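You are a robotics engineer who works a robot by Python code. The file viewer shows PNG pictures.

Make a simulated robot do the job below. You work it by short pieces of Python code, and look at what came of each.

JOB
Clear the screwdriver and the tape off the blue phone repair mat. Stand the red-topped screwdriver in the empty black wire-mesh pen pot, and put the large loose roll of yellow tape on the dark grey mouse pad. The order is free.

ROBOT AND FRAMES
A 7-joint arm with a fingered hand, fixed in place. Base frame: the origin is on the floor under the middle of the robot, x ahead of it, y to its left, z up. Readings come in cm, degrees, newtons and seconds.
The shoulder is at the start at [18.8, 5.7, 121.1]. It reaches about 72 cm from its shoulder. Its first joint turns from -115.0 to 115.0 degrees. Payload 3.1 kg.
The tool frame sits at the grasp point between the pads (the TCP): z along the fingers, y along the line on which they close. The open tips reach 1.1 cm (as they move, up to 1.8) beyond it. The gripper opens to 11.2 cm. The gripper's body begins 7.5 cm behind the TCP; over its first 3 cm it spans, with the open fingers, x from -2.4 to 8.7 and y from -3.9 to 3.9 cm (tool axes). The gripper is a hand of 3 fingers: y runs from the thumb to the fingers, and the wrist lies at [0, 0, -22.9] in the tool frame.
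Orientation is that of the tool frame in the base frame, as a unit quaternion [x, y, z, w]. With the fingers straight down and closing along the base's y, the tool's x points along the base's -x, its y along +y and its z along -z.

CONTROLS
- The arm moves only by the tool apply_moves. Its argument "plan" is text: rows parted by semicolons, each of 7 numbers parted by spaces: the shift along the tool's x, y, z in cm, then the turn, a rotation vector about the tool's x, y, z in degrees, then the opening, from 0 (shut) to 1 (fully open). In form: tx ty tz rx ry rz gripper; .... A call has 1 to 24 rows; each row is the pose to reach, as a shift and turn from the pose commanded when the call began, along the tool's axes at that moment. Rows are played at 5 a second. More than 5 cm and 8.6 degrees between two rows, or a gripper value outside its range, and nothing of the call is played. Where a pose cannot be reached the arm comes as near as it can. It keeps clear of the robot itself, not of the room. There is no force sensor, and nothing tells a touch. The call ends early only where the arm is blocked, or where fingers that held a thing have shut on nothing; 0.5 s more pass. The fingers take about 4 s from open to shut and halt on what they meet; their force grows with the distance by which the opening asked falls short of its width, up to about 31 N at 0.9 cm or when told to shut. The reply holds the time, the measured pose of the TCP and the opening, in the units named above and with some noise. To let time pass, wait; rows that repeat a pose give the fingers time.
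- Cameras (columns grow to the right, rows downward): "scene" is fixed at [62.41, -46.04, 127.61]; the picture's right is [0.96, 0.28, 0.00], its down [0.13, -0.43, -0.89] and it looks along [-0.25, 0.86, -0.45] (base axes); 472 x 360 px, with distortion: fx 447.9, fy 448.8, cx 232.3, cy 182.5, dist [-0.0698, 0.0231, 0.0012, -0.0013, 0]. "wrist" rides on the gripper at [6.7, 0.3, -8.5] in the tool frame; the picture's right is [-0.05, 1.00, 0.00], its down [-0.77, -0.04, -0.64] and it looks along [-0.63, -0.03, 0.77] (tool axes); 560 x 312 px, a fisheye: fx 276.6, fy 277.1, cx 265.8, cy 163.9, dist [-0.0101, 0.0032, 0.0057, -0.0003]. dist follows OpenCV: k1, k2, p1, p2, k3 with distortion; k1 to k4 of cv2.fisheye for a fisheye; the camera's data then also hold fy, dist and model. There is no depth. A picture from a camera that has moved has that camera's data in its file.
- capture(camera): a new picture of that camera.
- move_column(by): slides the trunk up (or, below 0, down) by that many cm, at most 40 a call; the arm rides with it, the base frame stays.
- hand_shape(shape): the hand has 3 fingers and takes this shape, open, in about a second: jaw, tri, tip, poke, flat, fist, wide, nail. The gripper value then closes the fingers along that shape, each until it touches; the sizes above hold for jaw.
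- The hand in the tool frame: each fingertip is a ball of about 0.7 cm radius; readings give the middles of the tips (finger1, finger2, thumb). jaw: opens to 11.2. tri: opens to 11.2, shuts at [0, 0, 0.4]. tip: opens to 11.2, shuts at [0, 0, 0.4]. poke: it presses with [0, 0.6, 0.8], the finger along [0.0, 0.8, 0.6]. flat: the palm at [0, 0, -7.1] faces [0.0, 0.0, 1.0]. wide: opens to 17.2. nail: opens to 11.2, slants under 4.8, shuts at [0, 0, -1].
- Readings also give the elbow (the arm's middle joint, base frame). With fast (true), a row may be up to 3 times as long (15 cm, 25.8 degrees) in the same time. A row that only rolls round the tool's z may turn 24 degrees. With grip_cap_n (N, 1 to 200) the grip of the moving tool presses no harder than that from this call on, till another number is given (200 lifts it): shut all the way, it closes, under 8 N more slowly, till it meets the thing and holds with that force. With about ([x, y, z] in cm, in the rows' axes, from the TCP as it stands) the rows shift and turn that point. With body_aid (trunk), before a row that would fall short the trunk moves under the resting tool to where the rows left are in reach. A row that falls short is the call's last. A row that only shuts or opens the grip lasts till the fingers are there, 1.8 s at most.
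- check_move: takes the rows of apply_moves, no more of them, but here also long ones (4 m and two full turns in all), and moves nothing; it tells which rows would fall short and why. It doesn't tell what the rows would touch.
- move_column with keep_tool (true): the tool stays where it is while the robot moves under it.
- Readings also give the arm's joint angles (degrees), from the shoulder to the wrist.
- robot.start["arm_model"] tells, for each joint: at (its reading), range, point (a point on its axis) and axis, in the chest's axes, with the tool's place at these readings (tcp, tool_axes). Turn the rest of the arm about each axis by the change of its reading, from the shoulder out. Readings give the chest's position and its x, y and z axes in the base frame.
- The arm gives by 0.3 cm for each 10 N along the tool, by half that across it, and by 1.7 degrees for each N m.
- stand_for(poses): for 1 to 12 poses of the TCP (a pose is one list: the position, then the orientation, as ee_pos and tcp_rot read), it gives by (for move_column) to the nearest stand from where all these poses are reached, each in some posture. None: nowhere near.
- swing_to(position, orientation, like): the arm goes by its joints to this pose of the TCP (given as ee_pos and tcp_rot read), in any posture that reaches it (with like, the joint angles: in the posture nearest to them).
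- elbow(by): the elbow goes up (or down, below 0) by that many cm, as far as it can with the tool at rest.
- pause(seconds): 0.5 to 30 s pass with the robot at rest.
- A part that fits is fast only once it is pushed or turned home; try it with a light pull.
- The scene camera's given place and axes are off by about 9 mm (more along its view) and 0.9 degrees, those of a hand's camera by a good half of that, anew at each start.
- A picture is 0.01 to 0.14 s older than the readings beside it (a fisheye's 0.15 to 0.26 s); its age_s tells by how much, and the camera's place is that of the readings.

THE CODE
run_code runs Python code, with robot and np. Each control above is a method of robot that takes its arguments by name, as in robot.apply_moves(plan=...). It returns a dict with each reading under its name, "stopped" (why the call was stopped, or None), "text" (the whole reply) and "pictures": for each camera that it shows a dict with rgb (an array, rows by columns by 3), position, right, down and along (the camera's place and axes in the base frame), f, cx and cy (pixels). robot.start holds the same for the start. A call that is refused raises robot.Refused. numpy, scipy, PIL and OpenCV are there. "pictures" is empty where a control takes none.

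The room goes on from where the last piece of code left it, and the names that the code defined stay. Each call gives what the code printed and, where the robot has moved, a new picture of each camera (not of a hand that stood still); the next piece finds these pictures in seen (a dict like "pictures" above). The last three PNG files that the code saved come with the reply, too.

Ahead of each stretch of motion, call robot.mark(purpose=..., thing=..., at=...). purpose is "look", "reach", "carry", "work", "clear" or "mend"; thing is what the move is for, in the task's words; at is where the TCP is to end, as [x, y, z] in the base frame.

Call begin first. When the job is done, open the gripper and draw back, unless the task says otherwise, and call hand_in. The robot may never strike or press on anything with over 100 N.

Request:
begin()

```text
The code runs in /workdir/runs/start0.
clock: 0.0
ee_pos: [20.9, 30.04, 111.6]
tcp_rot: [-0.001, 1.0, -0.001, 0.0]
gripper_width: 11.21
shape: jaw
fingertips: [[1.04, 6.22, 0.52], [-1.0, 6.2, 0.44], [-0.03, -6.26, 0.39]]
joint angles: [-24.0, -61.3, 3.1, 126.7, 0.0, 50.2, -4.8]
elbow: [19.39, 10.29, 146.56]
trunk travel left (down, up): [-80.8, 18.2]
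chest position: [0.04, 0.37, 123.15]
chest axes: [[1.0, 0.0004, -0.0006], [-0.0004, 1.0, -0.0024], [0.0006, 0.0025, 1.0]]
at 0 s; pictures: scene, wrist
```

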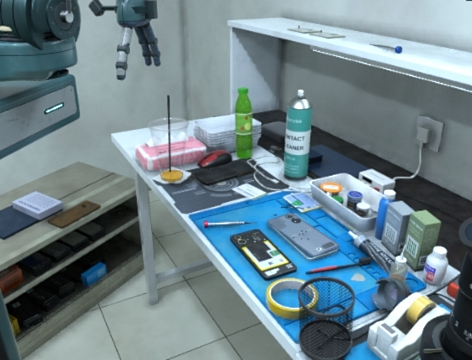

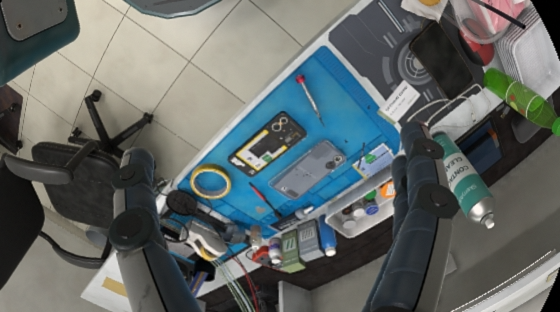

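```python
from PIL import Image
import cv2
S=robot.start
print({k:v for k,v in S.items() if k not in('pictures','text')})
for c,p in S['pictures'].items():
    print(c,{k:v for k,v in p.items() if k!='rgb'})
def up(rgb,name,box=None,s=3):
    im=Image.fromarray(np.asarray(rgb).astype('uint8'))
    if box: im=im.crop(box)
    im=im.resize((int(im.width*s),int(im.height*s)),Image.BICUBIC); im.save(name)
up(S['pictures']['scene']['rgb'],'s.png',s=3)
up(S['pictures']['wrist']['rgb'],'w.png',s=3)
```

```text
{'stopped': None, 'clock': 0.0, 'ee_pos': [20.9, 30.04, 111.6], 'tcp_rot': [-0.001, 1.0, -0.001, 0.0], 'gripper_width': 11.21, 'shape': 'jaw', 'fingertips': [[1.04, 6.22, 0.52], [-1.0, 6.2, 0.44], [-0.03, -6.26, 0.39]], 'joint angles': [-24.0, -61.3, 3.1, 126.7, 0.0, 50.2, -4.8], 'elbow': [19.39, 10.29, 146.56], 'trunk travel left (down, up)': [-80.8, 18.2], 'chest position': [0.04, 0.37, 123.15], 'chest axes': [[1.0, 0.0004, -0.0006], [-0.0004, 1.0, -0.0024], [0.0006, 0.0025, 1.0]], 'arm_model': {'at': [-23.99, -61.3, 3.05, 126.7, 0.02, 50.16, -4.75], 'range': [[-112.0, 112.0], [-135.0, 135.0], [-18.0, 155.0], [2.0, 147.0], [-164.0, 164.0], [-115.0, 115.0], [-172.0, 172.0]], 'point': [[5.94, -0.28, -9.99], [18.72, 5.4, -1.97], [18.72, 5.39, 0.03], [19.09, 9.91, 23.38], [19.72, 17.62, 21.32], [20.7, 29.48, 11.47], [20.7, 29.5, 4.47]], 'axis': [[0.0006, 0.0024, -1.0], [0.0006, 0.0024, -1.0], [-0.9966, 0.0821, -0.0004], [-0.9966, 0.0821, -0.0004], [0.0634, 0.7677, -0.6376], [-0.9966, 0.0823, -0.0001], [0.0004, 0.0039, -1.0]], 'slides': [False, False, False, False, False, False, False], 'tcp': [20.71, 29.56, -11.4], 'tool_axes': [[-1.0, -0.0006, -0.0004], [-0.0006, 1.0, 0.0039], [0.0004, 0.0039, -1.0]]}}
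scene {'position': array([ 62.41, -46.04, 127.61]), 'right': array([0.9588, 0.2842, 0.    ]), 'down': array([ 0.1269, -0.4282, -0.8947]), 'along': array([-0.2542,  0.8578, -0.4467]), 'f': 447.9, 'cx': 232.3, 'cy': 182.5, 'fy': 448.8, 'dist': array([-0.0698,  0.0231,  0.0012, -0.0013,  0.    ]), 'model': 'radial', 'age_s': 0.033}
wrist {'position': array([ 14.3 ,  30.4 , 120.01]), 'right': array([ 0.0435,  0.9991, -0.0023]), 'down': array([ 0.7713, -0.0322,  0.6356]), 'along': array([ 0.6349, -0.0294, -0.7719]), 'f': 276.6, 'cx': 265.8, 'cy': 163.9, 'fy': 277.1, 'dist': array([-0.0101,  0.0032,  0.0057, -0.0003]), 'model': 'fisheye', 'age_s': 0.197}
at 0 s; pictures: s.png, w.png
```

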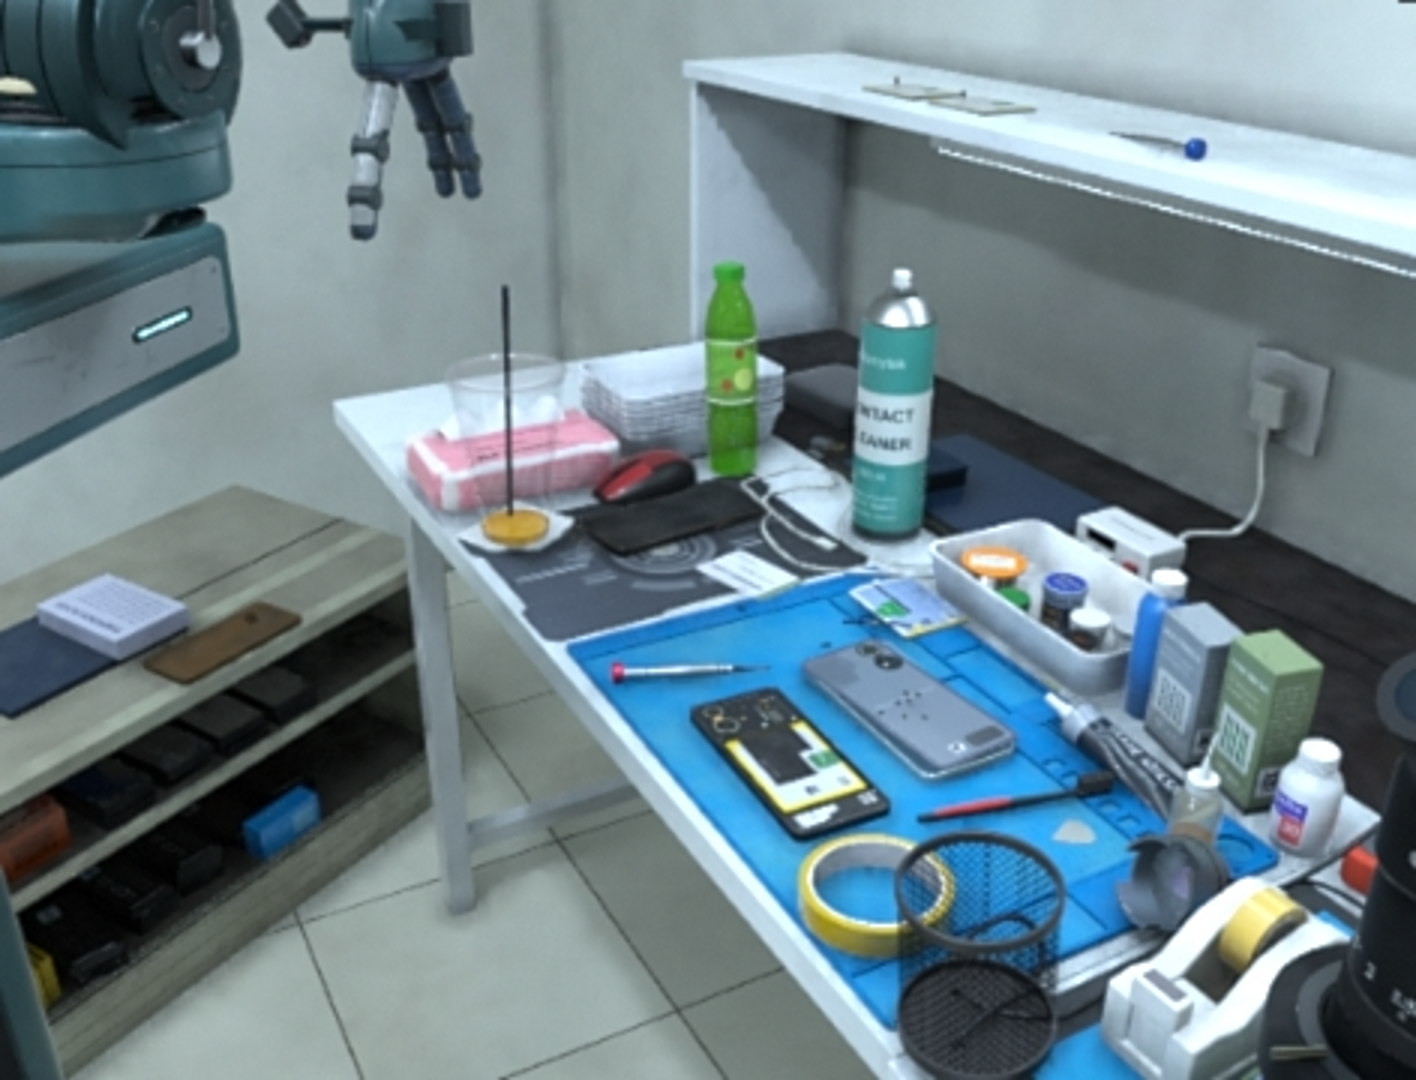

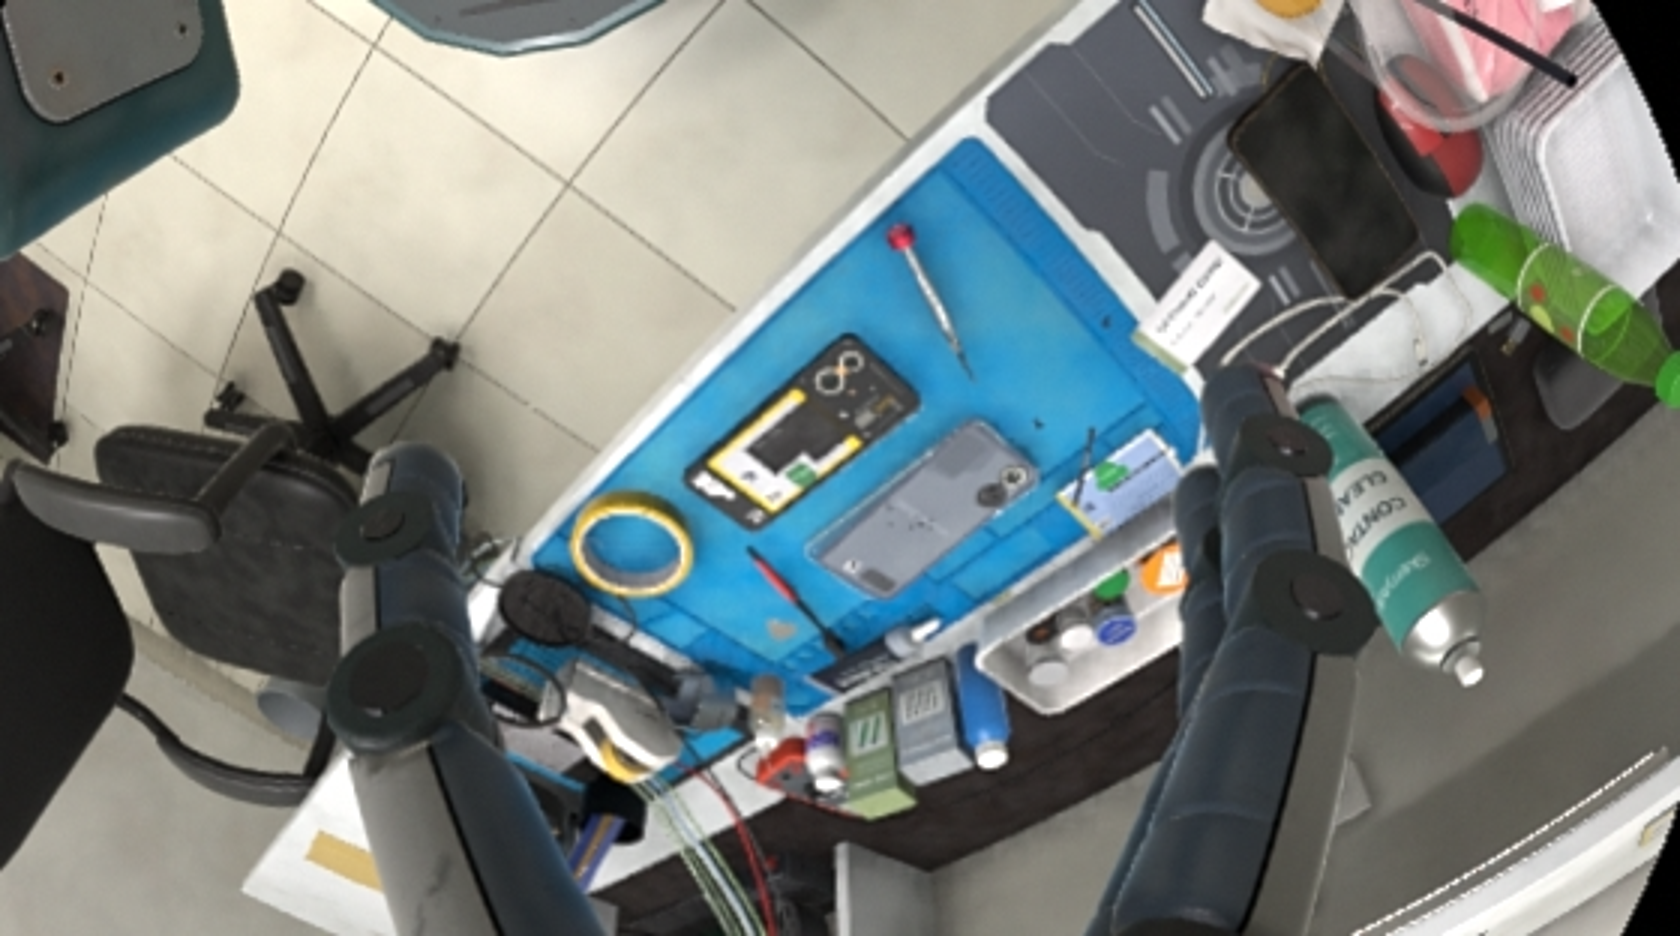

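```python
from scipy.spatial.transform import Rotation as R
from PIL import ImageDraw
def K(p): return np.array([[p['f'],0,p['cx']],[0,p['fy'],p['cy']],[0,0,1.]])
def ray(p,u,v):
    pt=np.array([[[u,v]]],float)
    if p['model']=='fisheye': n=cv2.fisheye.undistortPoints(pt,K(p),np.array(p['dist'],float))[0,0]
    else: n=cv2.undistortPoints(pt,K(p),np.array(p['dist'],float))[0,0]
    d=n[0]*np.array(p['right'])+n[1]*np.array(p['down'])+np.array(p['along'])
    return np.array(p['position'],float),d/np.linalg.norm(d)
def proj(p,X):
    X=np.atleast_2d(np.array(X,float))-p['position']
    c=np.stack([X@p['right'],X@p['down'],X@p['along']],1).reshape(-1,1,3)
    if p['model']=='fisheye': uv=cv2.fisheye.projectPoints(c,np.zeros(3),np.zeros(3),K(p),np.array(p['dist'],float))[0]
    else: uv=cv2.projectPoints(c,np.zeros(3),np.zeros(3),K(p),np.array(p['dist'],float))[0]
    return uv.reshape(-1,2)
def onz(p,u,v,z):
    o,d=ray(p,u,v); return o+d*(z-o[2])/d[2]
def tri(*obs):
    A=np.zeros((3,3));b=np.zeros(3);rs=[ray(*o) for o in obs]
    for o,d in rs:
        M=np.eye(3)-np.outer(d,d);A+=M;b+=M@o
    X=np.linalg.solve(A,b)
    return X,[round(float(np.linalg.norm(np.cross(X-o,d))),2) for o,d in rs]
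def crop(p,name,box,s=8,marks=(),step=10):
    im=Image.fromarray(np.asarray(p['rgb']).astype('uint8')).crop(box)
    im=im.resize((im.width*s,im.height*s),Image.BICUBIC); d=ImageDraw.Draw(im)
    for u in range((box[0]+step-1)//step*step,box[2],step):
        x=(u-box[0]+.5)*s; d.line([x,0,x,8],fill='red'); d.text((x+2,8),str(u),fill='red')
    for v in range((box[1]+step-1)//step*step,box[3],step):
        y=(v-box[1]+.5)*s; d.line([0,y,8,y],fill='red'); d.text((10,y-5),str(v),fill='red')
    for u,v in marks:
        x=(u-box[0]+.5)*s;y=(v-box[1]+.5)*s; d.ellipse([x-2,y-2,x+2,y+2],fill='magenta')
    im.save(name)
sc0=S['pictures']['scene']; w0=S['pictures']['wrist']
f=lambda u,v:(u/3-.5,v/3-.5)
pairs={'sd cap':((617,672),(901,238)),'sd tip':((768,668),(974,379)),'mat corner':((567,648),(972,137)),
'tape top ctr':((877,880),(630,550)),'red spudger end':((920,819),(752,550)),'pick':((1073,832),(780,629)),'can top':((902,272),(1470,677)),'phone cam':((886,660),(992,495)),'screw':((826,645),(1038,424)),'blue bottle':((1169,577),(991,756)),'white bottle':((1321,748),(828,785)),'pot bottom':((977,1020),(543,606)),'straw':((505,287),(1575,80)),'purple':((1065,582),(1115,630)),'card':((697,567),(1213,241)),'card2':((738,551),(1260,285))}
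for k,(a,b) in pairs.items():
    X,e=tri((sc0,*f(*a)),(w0,*f(*b))); print(k,X.round(1),e)
crop(sc0,'a.png',(250,255,390,360),8)
crop(sc0,'b.png',(140,140,310,250),8)
crop(w0,'c.png',(140,140,270,260),8)
```

```text
sd cap [32.4 35.2 74.3] [0.45, 0.45]
sd tip [42.8 40.4 73.5] [0.45, 0.45]
mat corner [26.5 39.5 73. ] [0.4, 0.4]
tape top ctr [55.3 15.8 75.7] [0.35, 0.35]
red spudger end [56.8 24.6 74.1] [0.59, 0.59]
pick [66.3 26.2 73.8] [0.5, 0.5]
can top [47.1 68.  98.1] [0.64, 0.64]
phone cam [51.6 42.2 74.8] [0.55, 0.55]
screw [46.4 45.2 73.6] [0.55, 0.55]
blue bottle [70.8 43.  84.4] [0.48, 0.48]
white bottle [80.4 29.8 80.7] [0.57, 0.57]
pot bottom [62.   7.  75.1] [0.28, 0.28]
straw [14.9 57.5 96.8] [0.62, 0.62]
purple [64.  53.6 77.7] [0.53, 0.53]
card [32.5 55.9 73.1] [0.49, 0.49]
card2 [35.2 60.1 73.2] [0.66, 0.66]
at 0 s; pictures: a.png, b.png, c.png
```

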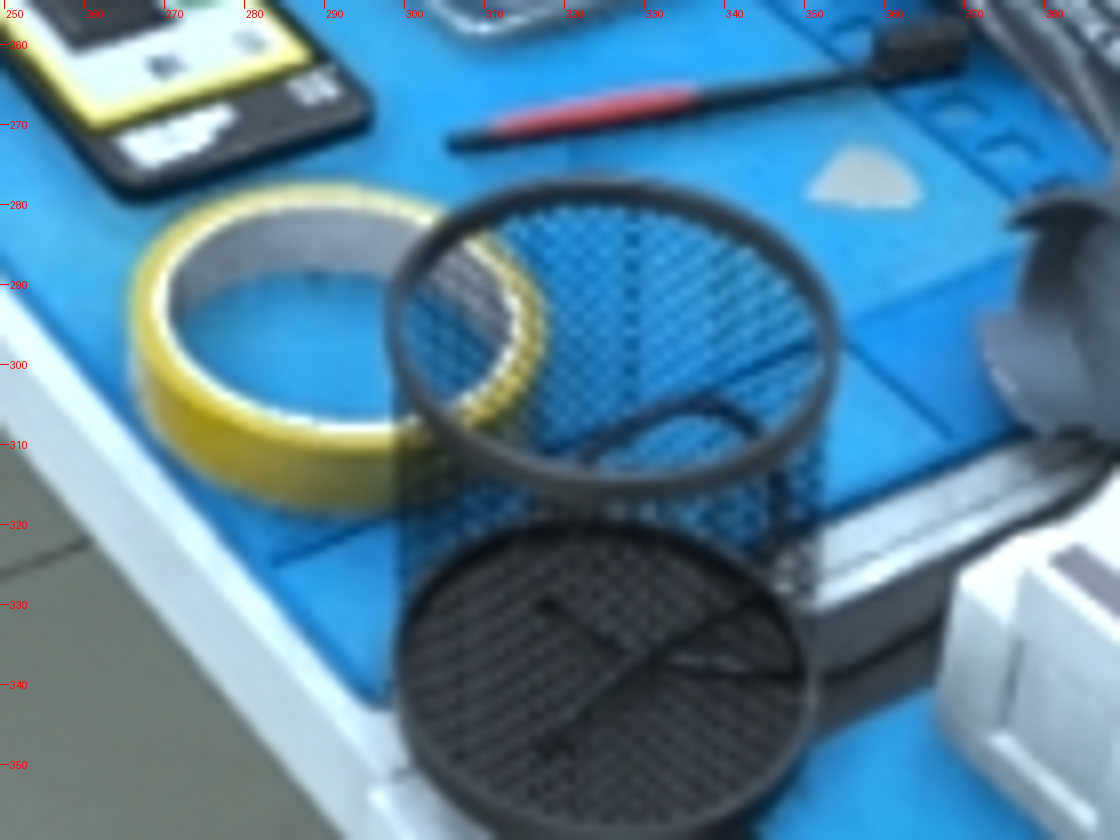

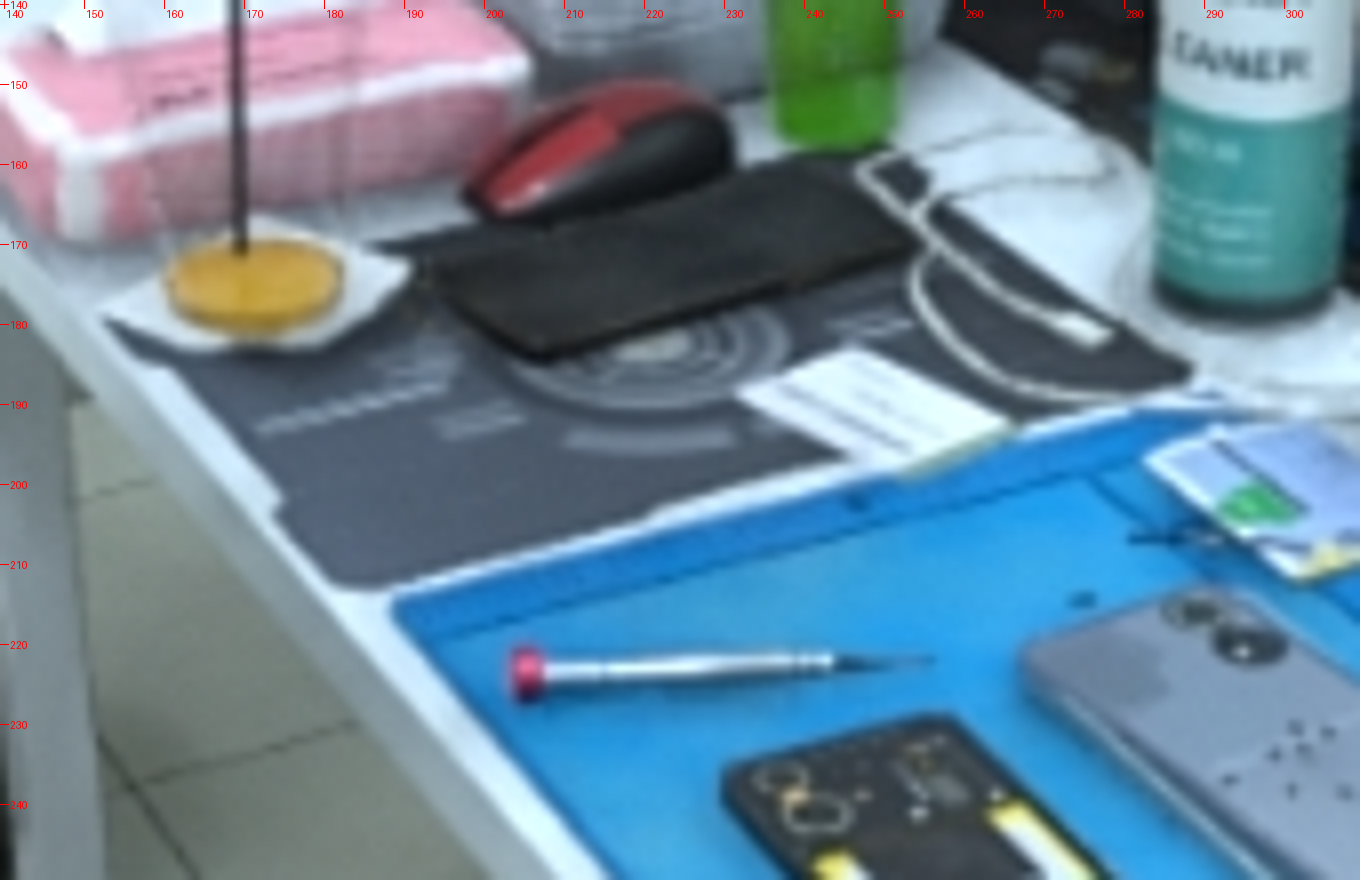

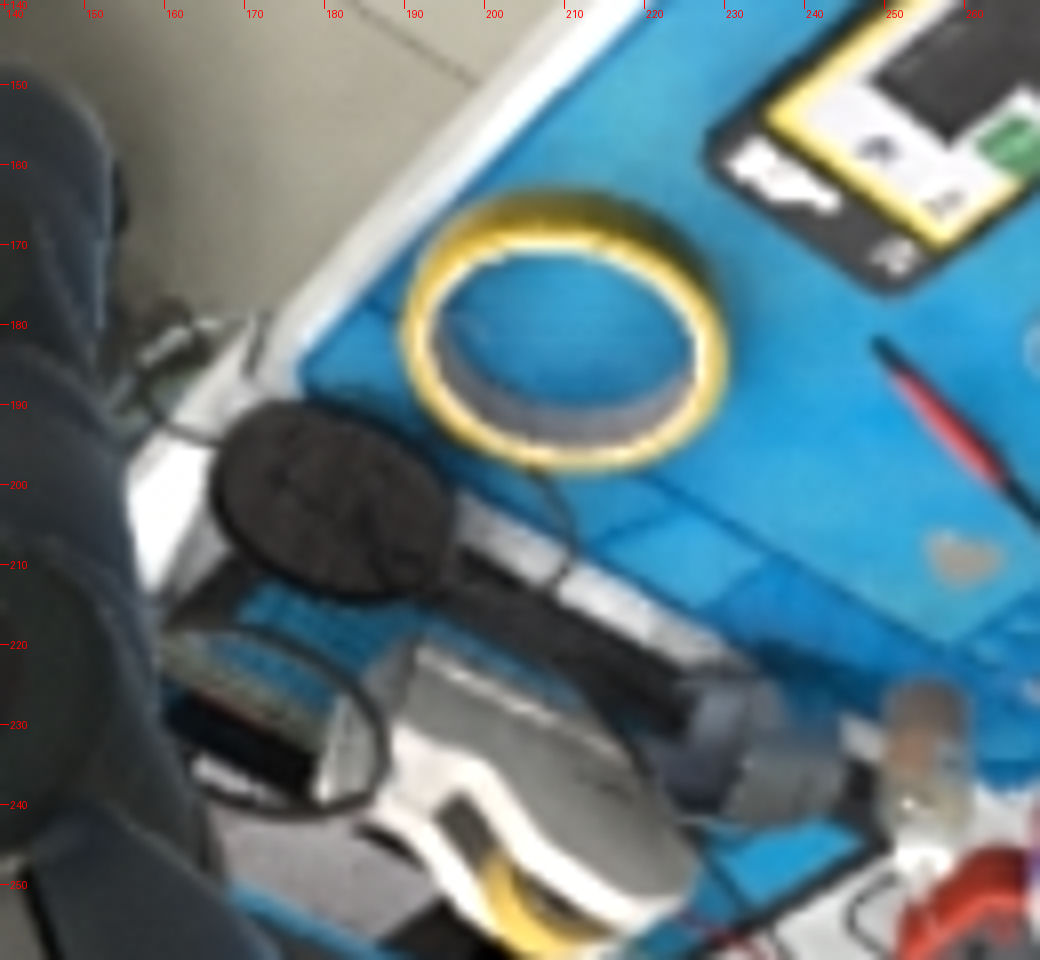

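```python
from scipy.optimize import least_squares
def ortho(p,z,xr,yr,name,s=16,marks=(),circles=(),step=5):
    xs=np.arange(xr[0],xr[1],1/s); ys=np.arange(yr[1],yr[0],-1/s)
    X,Y=np.meshgrid(xs,ys); P=np.stack([X.ravel(),Y.ravel(),np.full(X.size,z)],1)
    uv=proj(p,P).astype('float32').reshape(*X.shape,2)
    im=Image.fromarray(cv2.remap(np.asarray(p['rgb']).astype('uint8'),uv[...,0],uv[...,1],cv2.INTER_CUBIC)); d=ImageDraw.Draw(im)
    T=lambda x,y:((x-xr[0])*s,(yr[1]-y)*s)
    for x in range(int(np.ceil(xr[0]/step))*step,int(xr[1]),step):
        d.text((T(x,0)[0]+2,2),str(x),fill='red')
        for y in range(int(np.ceil(yr[0]/step))*step,int(yr[1]),step):
            a,b=T(x,y); d.line([a-3,b,a+3,b],fill='red'); d.line([a,b-3,a,b+3],fill='red'); d.text((2,b),str(y),fill='red')
    for m in marks:
        a,b=T(m[0],m[1]); d.ellipse([a-3,b-3,a+3,b+3],fill='magenta')
    for x,y,r in circles:
        a,b=T(x,y); d.ellipse([a-r*s,b-r*s,a+r*s,b+r*s],outline='magenta')
    if name: im.save(name)
    return im
def fitcirc(obs,x0):
    def res(q):
        return [np.linalg.norm(onz(p,u,v,q[2])[:2]-q[:2])-q[3] for p,pts in obs for u,v in pts]
    r=least_squares(res,x0); return r.x.round(2),np.std(r.fun).round(2)
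A=lambda pts,o,s=8:[(o[0]+x/s-.5,o[1]+y/s-.5) for x,y in pts]
pot_s=A([(393,320),(450,228),(590,187),(740,225),(830,345),(770,448),(630,488),(480,445)],(250,255))
pot_w=A([(230,628),(320,657),(382,745),(350,795),(280,813),(200,795)],(140,140))
print('pot rim',fitcirc([(sc0,pot_s),(w0,pot_w)],[62,7,84,4]))
tape_s=A([(130,305),(190,212),(310,181),(430,202),(547,325),(350,450),(220,422)],(250,255))
tape_w=A([(401,330),(450,247),(550,223),(670,262),(729,360),(680,447),(580,472),(460,430)],(140,140))
print('tape',fitcirc([(sc0,tape_s),(w0,tape_w)],[55,16,75,4]))
ortho(w0,73.5,(8,78),(-2,72),'a.png',s=14)
ortho(sc0,73.5,(8,78),(-2,72),'b.png',s=14)
```

```text
pot rim (array([61.48,  6.1 , 84.4 ,  4.25]), np.float64(0.41))
tape (array([55.65, 15.62, 75.63,  4.68]), np.float64(0.42))
at 0 s; pictures: a.png, b.png
```

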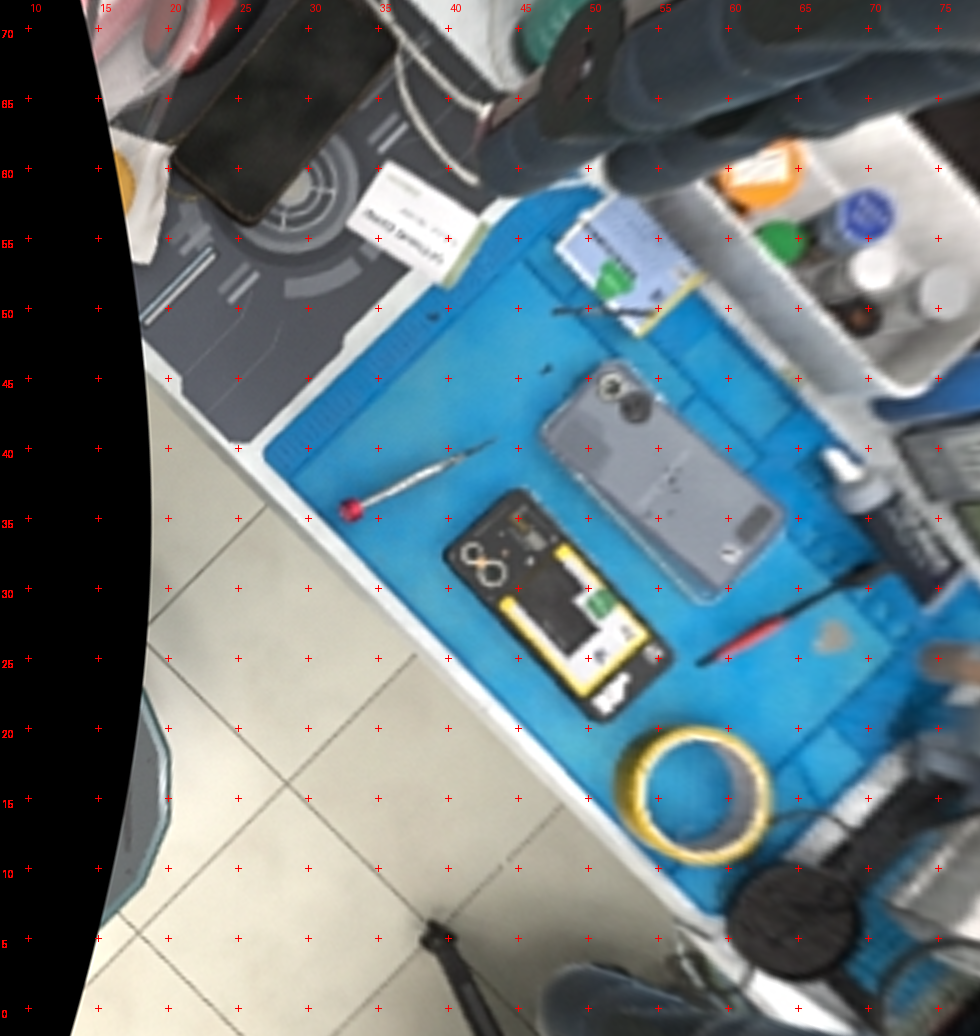

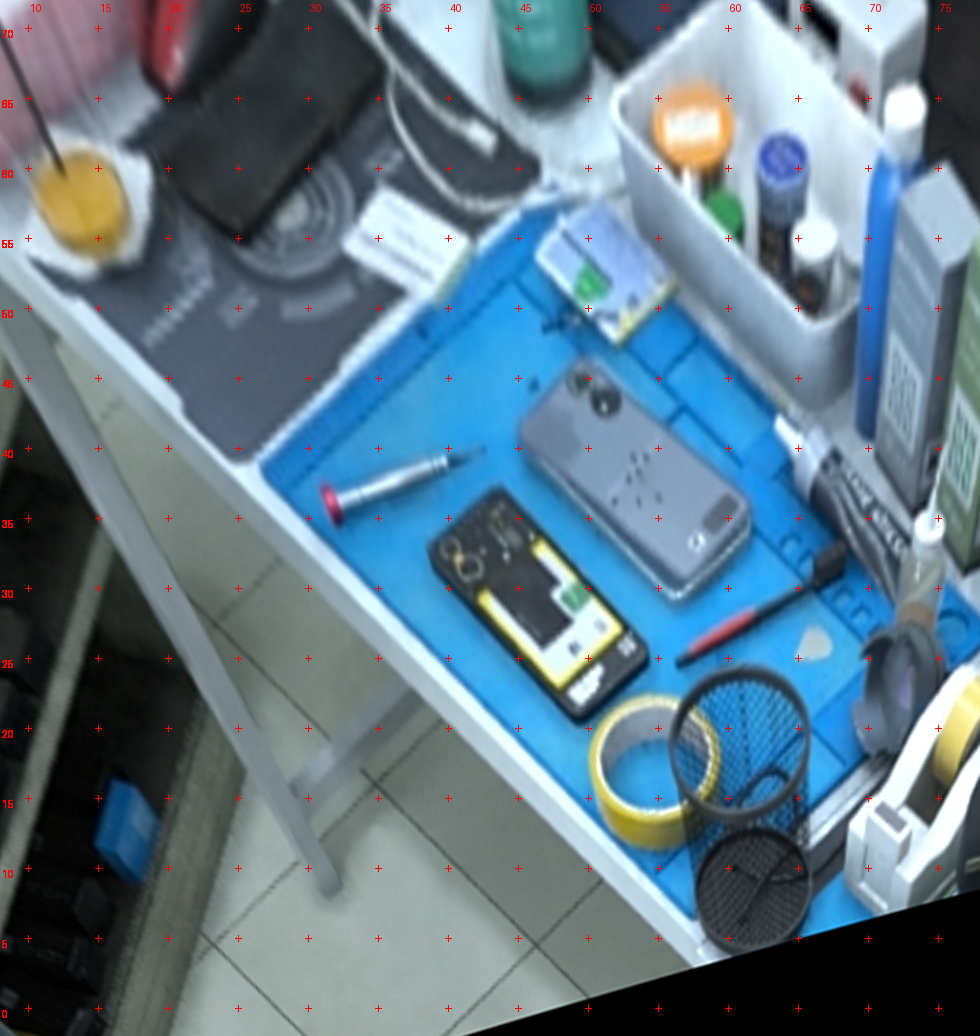

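```python
AM=S['arm_model']
def fk(q,chest=np.array(S['chest position'])):
    T=np.eye(4); pts=[]
    for i in range(7):
        a=np.array(AM['axis'][i]);a/=np.linalg.norm(a);p=np.array(AM['point'][i])
        pts.append(T[:3,:3]@p+T[:3,3]+chest)
        Rm=R.from_rotvec(a*np.radians(q[i]-AM['at'][i])).as_matrix()
        M=np.eye(4);M[:3,:3]=Rm;M[:3,3]=p-Rm@p;T=T@M
    return T[:3,:3]@np.array(AM['tcp'])+T[:3,3]+chest,R.from_matrix(T[:3,:3]@np.array(AM['tool_axes']).T),np.array(pts)
def ori(yaw,t=0):
    # -x of tool heads along yaw, and is tipped down by t
    h=np.array([np.cos(np.radians(yaw)),np.sin(np.radians(yaw)),0]);Z=np.array([0,0,1.]);t=np.radians(t)
    x=-(h*np.cos(t)-Z*np.sin(t)); z=-Z*np.cos(t)-h*np.sin(t)
    return R.from_matrix(np.stack([x,np.cross(z,x),z],1))
def ik(P,O,q0,dz=0):
    ch=np.array(S['chest position'])+[0,0,dz]; q0=np.array(q0,float)
    def res(q):
        p,o,_=fk(q,ch); return np.r_[p-P,(o*O.inv()).as_rotvec()*30,(q-q0)*0.002]
    rg=np.array(AM['range']); r=least_squares(res,np.clip(q0,rg[:,0]+.1,rg[:,1]-.1),bounds=(rg[:,0],rg[:,1]))
    return r.x,np.linalg.norm(r.fun[:6])
np.set_printoptions(suppress=True,precision=2,linewidth=160)
for dz in (0,-10,-16,-22):
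  for hy in (110,125,140):
    q=S['joint angles']; way=[([20.9,30,111.6+dz],0,0),([34.5,36.3,74.5],26,0),([34.5,36.3,84],26,0),([61.5,6.1,98],hy,72),([61.5,6.1,86],hy,72)]
    out=[];mx=0
    for a,b in zip(way,way[1:]):
        for s in np.linspace(0,1,7)[1:]:
            q,e=ik(np.array(a[0])*(1-s)+np.array(b[0])*s,ori(a[1]*(1-s)+b[1]*s,a[2]*(1-s)+b[2]*s),q,dz); mx=max(mx,e)
        out.append(q.round(0))
    print(dz,hy,round(mx,2),out[0],out[2],out[3])
pose=lambda P,O:list(map(float,P))+list(map(float,O.as_quat()))
print(robot.stand_for(poses=[pose([34.5,36.3,74.5],ori(26)),pose([61.5,6.1,86],ori(125,72)),pose([61.5,6.1,98],ori(125,72)),pose([55.6,15.6,75],ori(125)),pose([25.8,49.3,75],ori(110))]))
```

```text
0 110 3.22 [-27. -35.  96.  65.  -0.  20. -54.] [ -21.  -11.   90.   49.  -70.   84. -131.] [ -29.   -0.  118.   16.  -72.   80. -135.]
0 125 0.0 [-27. -35.  96.  65.  -0.  20. -54.] [  -5.  -33.   80.   73.  -79.   75. -117.] [ -21.  -12.  116.   28.  -82.   74. -127.]
0 140 0.0 [-27. -35.  96.  65.  -0.  20. -54.] [   6.  -47.   75.   89.  -94.   70. -106.] [  -3.  -35.  105.   59.  -97.   69. -107.]
-10 110 0.0 [-21. -42.  72.  87.  -0.  21. -52.] [ -11.  -24.   69.   65.  -67.   88. -134.] [ -19.  -14.   97.   39.  -69.   85. -133.]
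-10 125 0.0 [-21. -42.  72.  87.  -0.  21. -52.] [  -2.  -37.   60.   87.  -77.   77. -124.] [  -6.  -31.   85.   69.  -80.   75. -117.]
-10 140 0.0 [-21. -42.  72.  87.  -0.  21. -52.] [   8.  -49.   54.  102.  -90.   70. -115.] [   5.  -45.   79.   86.  -95.   70. -105.]
-16 110 0.0 [-20. -44.  60.  94.  -0.  26. -52.] [ -10.  -26.   59.   69.  -67.   90. -140.] [ -13.  -21.   81.   56.  -68.   86. -131.]
-16 125 0.0 [-20. -44.  60.  94.  -0.  26. -52.] [  -1.  -38.   49.   90.  -75.   79. -132.] [  -3.  -36.   72.   80.  -78.   76. -119.]
-16 140 0.0 [-20. -44.  60.  94.  -0.  26. -52.] [   8.  -50.   42.  105.  -87.   70. -124.] [   7.  -48.   66.   96.  -93.   70. -109.]
-22 110 0.0 [-19. -45.  48.  98.  -0.  34. -52.] [ -10.  -26.   51.   68.  -67.   94. -148.] [ -10.  -25.   69.   65.  -67.   88. -134.]
-22 125 0.0 [-19. -45.  48.  98.  -0.  34. -52.] [  -1.  -39.   41.   89.  -73.   82. -141.] [  -1.  -38.   60.   86.  -76.   77. -125.]
-22 140 0.0 [-19. -45.  48.  98.  -0.  34. -52.] [   8.  -49.   32.  105.  -84.   71. -136.] [   9.  -50.   54.  102.  -90.   70. -116.]
{'stopped': None, 'text': 'by: -20.0', 'by': -20.0, 'pictures': {}}
at 0 s; pictures: scene, wrist
```

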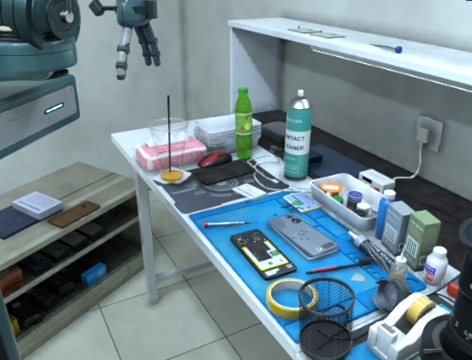

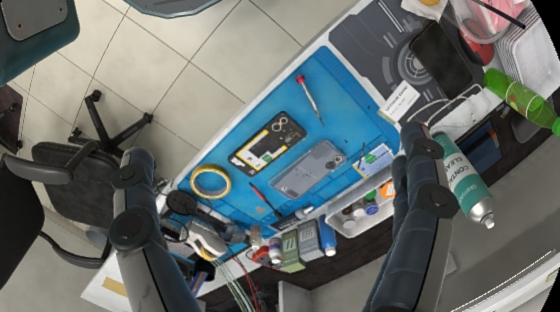

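```python
from scipy.interpolate import PchipInterpolator
last=S
def cur(): return np.array(last['ee_pos'],float),R.from_quat(last['tcp_rot'])
def rows(poses):
    P0,O0=cur(); out=[]
    for P,O,g in poses:
        out.append(' '.join('%.3f'%v for v in np.r_[O0.inv().apply(np.array(P)-P0),np.degrees((O0.inv()*O).as_rotvec()),g]))
    return '; '.join(out)
def show(r):
    for k in ('stopped','clock','ee_pos','tcp_rot','gripper_width','shape','fingertips','joint angles','chest position'): print(k,r.get(k))
def play(poses,**kw):
    global last
    last=robot.apply_moves(plan=rows(poses),**kw); show(last); return last
def path(keys,n,ts=None,ease=0.7):
    # keys: x y z yaw tilt grip
    keys=np.array(keys,float); ts=np.linspace(0,1,len(keys)) if ts is None else ts
    F=PchipInterpolator(ts,keys); s=np.linspace(0,1,n+1)[1:]; s=(1-ease)*s+ease*(1-np.cos(np.pi*s))/2
    return [(k[:3],ori(k[3],k[4]),float(np.clip(k[5],0,1))) for k in F(s)]
def steps(ps):
    P,O=cur(); a=[];b=[]
    for p,o,g in ps: a.append(np.linalg.norm(p-P)); b.append(np.degrees((O.inv()*o).magnitude())); P,O=p,o
    return round(max(a),2),round(max(b),2)
robot.mark(purpose='reach',thing='red-topped screwdriver',at=[34.6,36.3,74.8])
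last=robot.move_column(by=-15); show(last)
last=robot.hand_shape(shape='nail'); show(last)
P,O=cur()
ps=path([[*P,0,0,1],[34.6,36.3,82,26,0,0.27]],12); print(steps(ps))
r=play(ps)
```

```text
stopped None
clock 2.4
ee_pos [20.82, 30.05, 96.67]
tcp_rot [-0.001, 1.0, -0.001, -0.001]
gripper_width 11.21
shape jaw
fingertips [[1.04, 6.22, 0.52], [-1.0, 6.2, 0.44], [-0.03, -6.26, 0.39]]
joint angles [-24.2, -61.0, 3.0, 126.6, 0.1, 50.4, -4.9]
chest position [0.01, 0.25, 108.16]
stopped None
clock 3.3
ee_pos [20.83, 30.04, 96.63]
tcp_rot [-0.001, 1.0, -0.001, -0.001]
gripper_width 11.21
shape nail
fingertips [[1.04, 6.22, 0.52], [-1.0, 6.2, 0.44], [-0.03, -6.26, 0.39]]
joint angles [-24.1, -61.0, 3.1, 126.6, 0.1, 50.3, -4.9]
chest position [0.02, 0.25, 108.16]
(np.float64(2.43), np.float64(3.01))
stopped None
clock 6.7
ee_pos [34.48, 36.34, 82.09]
tcp_rot [-0.226, 0.974, 0.001, 0.002]
gripper_width 2.78
shape nail
fingertips [[1.03, 2.09, -1.01], [-1.03, 2.17, -0.93], [0.02, -2.3, -1.09]]
joint angles [-19.4, -44.7, 46.1, 99.6, -0.2, 34.0, -51.8]
chest position [0.25, 0.33, 108.07]
at 7 s; pictures: scene, wrist
```

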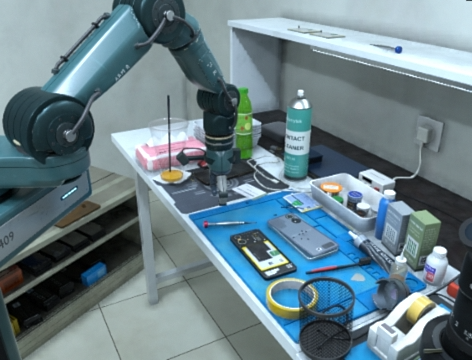

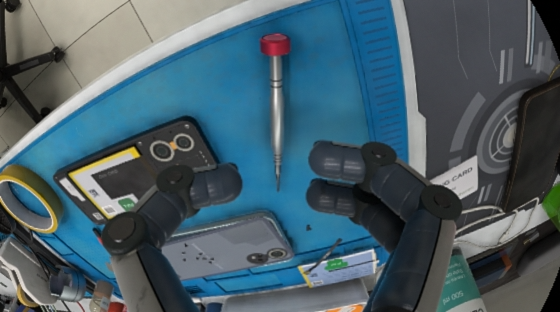

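```python
w1=seen['wrist']; sc1=seen['scene']; L1=last
print({k:v for k,v in w1.items() if k!='rgb'})
P,O=cur(); tips=P+O.apply(np.array(last['fingertips']))
crop(w1,'a.png',(190,20,380,240),5,marks=proj(w1,tips))
up(w1['rgb'],'b.png',s=3)
crop(w0,'c.png',(260,35,400,180),7)
print(proj(w1,tips),proj(sc1,tips))
```

```text
{'position': array([28.57, 33.7 , 90.56]), 'right': array([-0.4 ,  0.92, -0.  ]), 'down': array([0.71, 0.31, 0.64]), 'along': array([ 0.59,  0.25, -0.77]), 'f': 276.6, 'cx': 265.8, 'cy': 163.9, 'fy': 277.1, 'dist': array([-0.01,  0.  ,  0.01, -0.  ]), 'model': 'fisheye', 'age_s': 0.212}
[[328.83 144.86]
 [325.35 187.09]
 [204.94 173.43]] [[210.95 183.24]
 [220.1  182.67]
 [218.21 191.65]]
at 7 s; pictures: a.png, b.png, c.png
```

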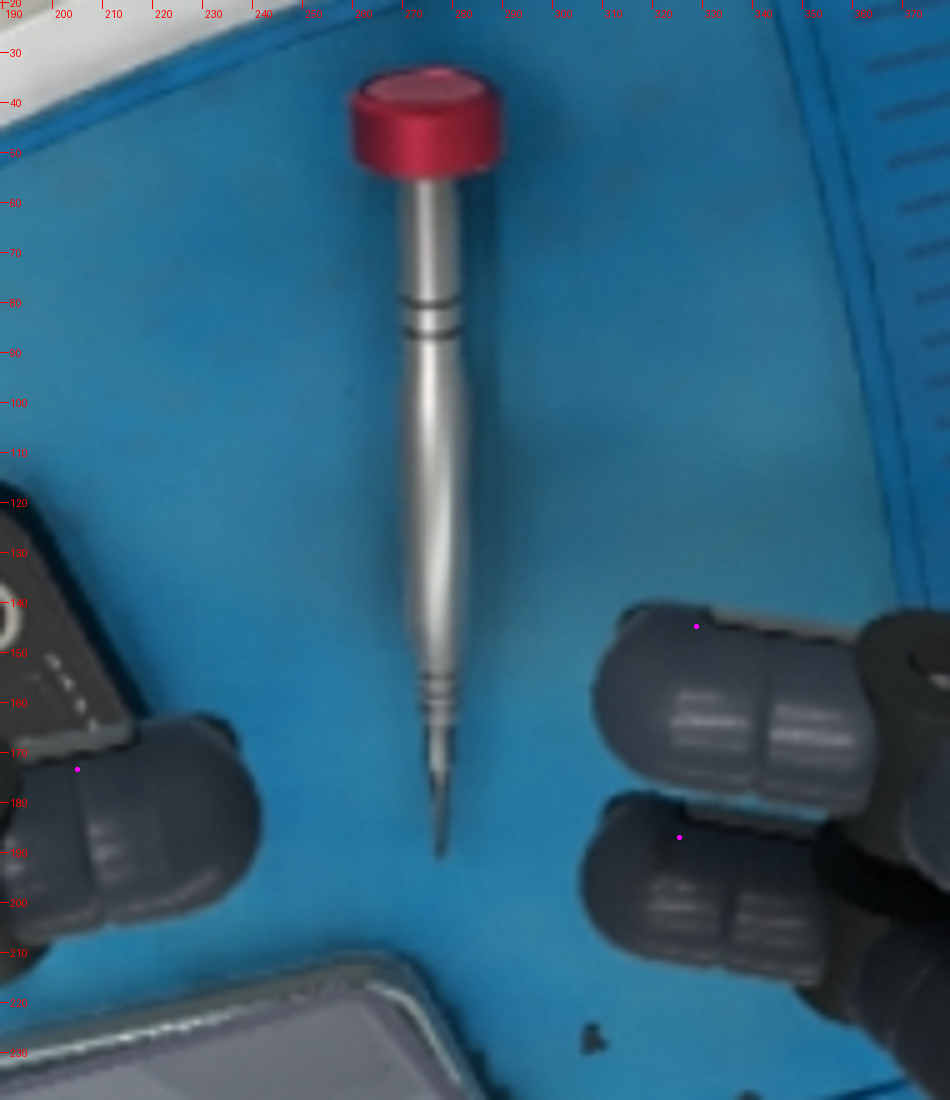

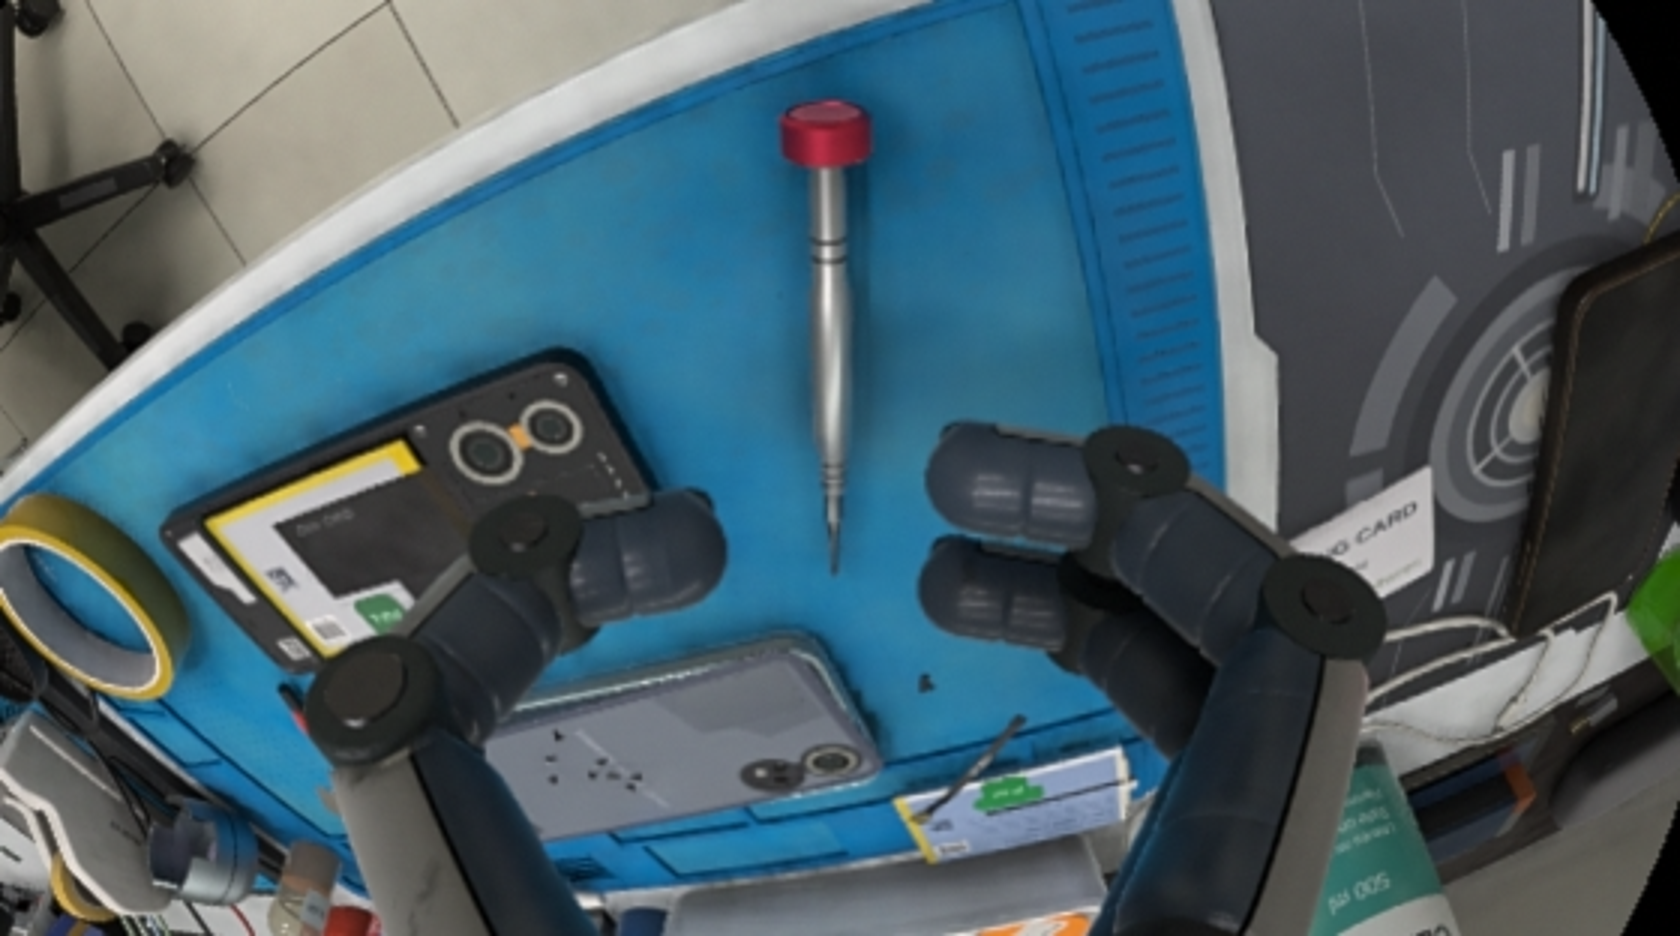

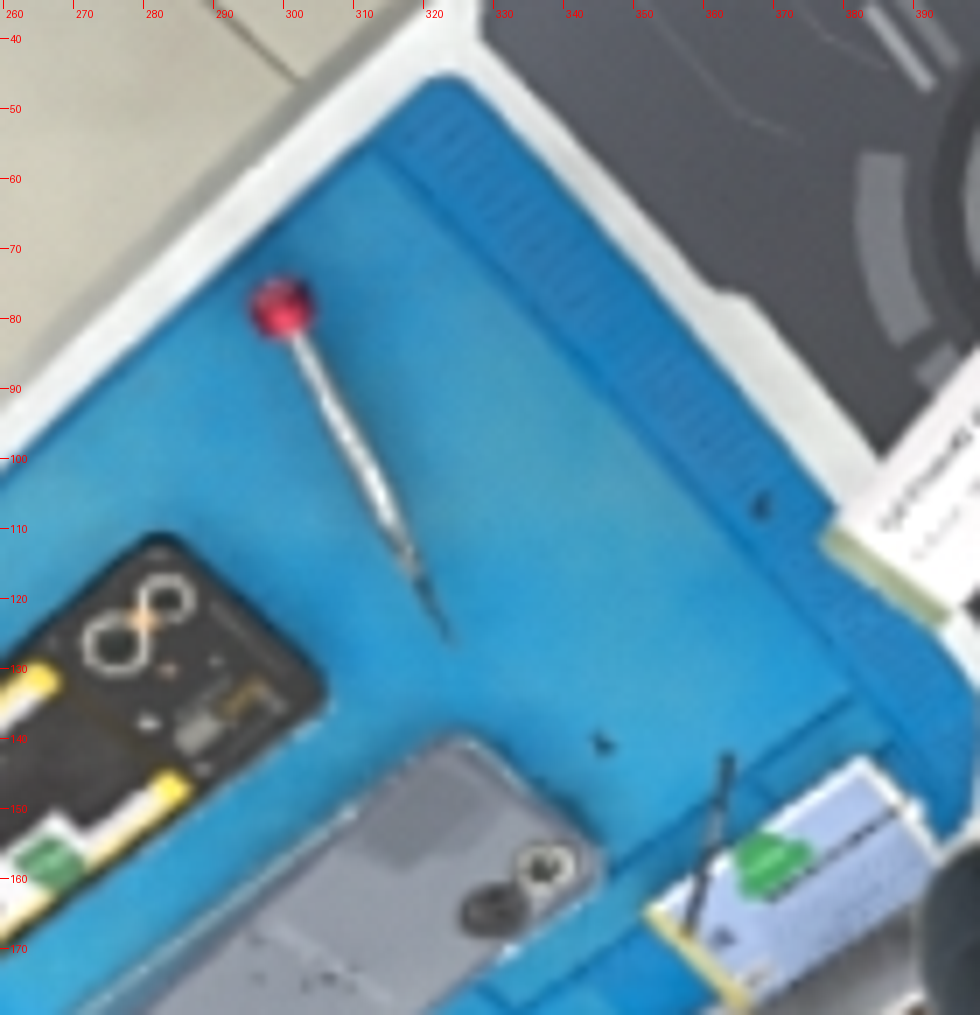

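```python
def avgcap(cam,n=4):
    ps=[robot.capture(camera=cam) for _ in range(n)]; global lastcap; lastcap=ps[-1]
    ps=[p['pictures'][cam] for p in ps]; q=dict(ps[-1])
    for k in ('rgb','position','right','down','along'): q[k]=np.mean([np.asarray(p[k],float) for p in ps],0)
    return q
w1=avgcap('wrist'); sc1=avgcap('scene'); print(lastcap['text'])
def corr(p,x):
    Rm=np.stack([p['right'],p['down'],p['along']],1); q=dict(p)
    q['position']=p['position']+Rm@x[:3]; Rn=Rm@R.from_rotvec(np.radians(x[3:6])).as_matrix()
    q['right'],q['down'],q['along']=Rn.T; return q
cams={'s':sc0,'w0':w0,'w1':w1}
obs={'screw':{'w1':(308.2,227.3),'w0':(345.5,140.8),'s':(274.75,214.5)},
'tip':{'w1':(277.6,191.2),'w0':(324.3,126.3),'s':(256.2,222.0)},
'cap':{'w1':(274.9,43.8),'w0':(299.9,78.5),'s':(205.4,223.6)},
'orange':{'w1':(172.2,145.2),'w0':(280.2,122.8),'s':(238.7,238.9)},
'lens':{'w1':(276.8,253.2),'w0':(337.3,158.7),'s':(288.3,215.7)},
'notch':{'w1':(417.8,111.2),'w0':(361,76)},
'card':{'w1':(476.2,155.2),'w0':(403.8,79.8),'s':(231.3,188.5)},
'green':{'w1':f(1008,793),'w0':(369.5,157.5),'s':(296.5,202.7)},
'arc':{'w1':f(1462,287),'w0':(385.5,56.5),'s':(210.2,194)},
'lineend':{'w1':f(1403,236),'w0':(373,53.8)},
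'qr':{'w1':f(327,630),'w0':(248.9,158.2),'s':(270.2,262.6)},
'spud':{'w1':f(282,685),'w0':(249.2,182.2),'s':(305.5,272.3)},
}
# known points: fingertips
def tipsW(L): return np.array(L['ee_pos'])+R.from_quat(L['tcp_rot']).apply(np.array(L['fingertips']))
known=[('w1',(tipsW(L1)*np.array([[.25],[.25],[.5]])).sum(0),(273.5,180),3)]
def BA():
    names=list(obs); X0=np.array([tri(*[(cams[c],*uv) for c,uv in obs[n].items()])[0] for n in names])
    def res(x):
        C={c:corr(p,x[:6] if c[0]=='s' else x[6:12]) for c,p in cams.items()}; X=x[12:].reshape(-1,3)
        r=[x[:12]/np.array([.5,.5,.8,.55,.55,.55,.3,.3,.45,.3,.3,.3])]
        for n,Xi in zip(names,X):
            for c,uv in obs[n].items(): r.append((proj(C[c],Xi)[0]-uv)/0.5)
        for c,Xk,uv,s in known: r.append((proj(C[c],Xk)[0]-uv)/s)
        return np.concatenate(r)
    r=least_squares(res,np.r_[np.zeros(12),X0.ravel()],loss='soft_l1',f_scale=2)
    sd=np.sqrt(np.diag(np.linalg.inv(r.jac.T@r.jac)))
    print('scene',r.x[:6],'wrist',r.x[6:12],sd[6:12],'rms',np.std(r.fun))
    for n,Xi,s in zip(names,r.x[12:].reshape(-1,3),sd[12:].reshape(-1,3)): print(n,Xi,s)
    return r.x[:6],r.x[6:12],dict(zip(names,r.x[12:].reshape(-1,3)))
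xs,xw,PT=BA()
crop(corr(sc1,xs),'a.png',(165,130,275,240),8,marks=proj(corr(sc1,xs),tipsW(L1)))
crop(corr(sc0,xs),'b.png',(80,0,180,100),8,marks=proj(corr(sc0,xs),tipsW(S)))
crop(w0,'c.png',(90,100,470,260),4,marks=proj(corr(w0,xw),tipsW(S)))
```

```text
taken
scene [ 0.39 -0.67 -0.12  0.62 -0.41  0.51] wrist [-0.29 -0.37 -0.26 -0.03  0.15  0.3 ] [0.11 0.11 0.34 0.13 0.19 0.27] rms 3.0792080173180665
screw [45.46 44.98 75.09] [0.24 0.19 0.31]
tip [42.05 40.26 75.24] [0.22 0.17 0.3 ]
cap [31.56 35.25 76.06] [0.2  0.14 0.3 ]
orange [40.41 31.63 75.83] [0.21 0.16 0.29]
lens [48.99 43.37 76.23] [0.25 0.19 0.31]
notch [31.5  46.46 74.85] [0.2  0.22 0.33]
card [31.74 55.08 75.16] [0.2  0.24 0.29]
green [49.61 50.84 75.72] [0.26 0.23 0.31]
arc [27.25 50.45 75.67] [0.2  0.22 0.28]
lineend [27.25 48.24 75.13] [0.19 0.22 0.3 ]
qr [49.13 26.65 75.44] [0.38 0.24 0.46]
spud [55.68 24.57 75.23] [0.25 0.21 0.33]
at 7 s; pictures: a.png, b.png, c.png
```

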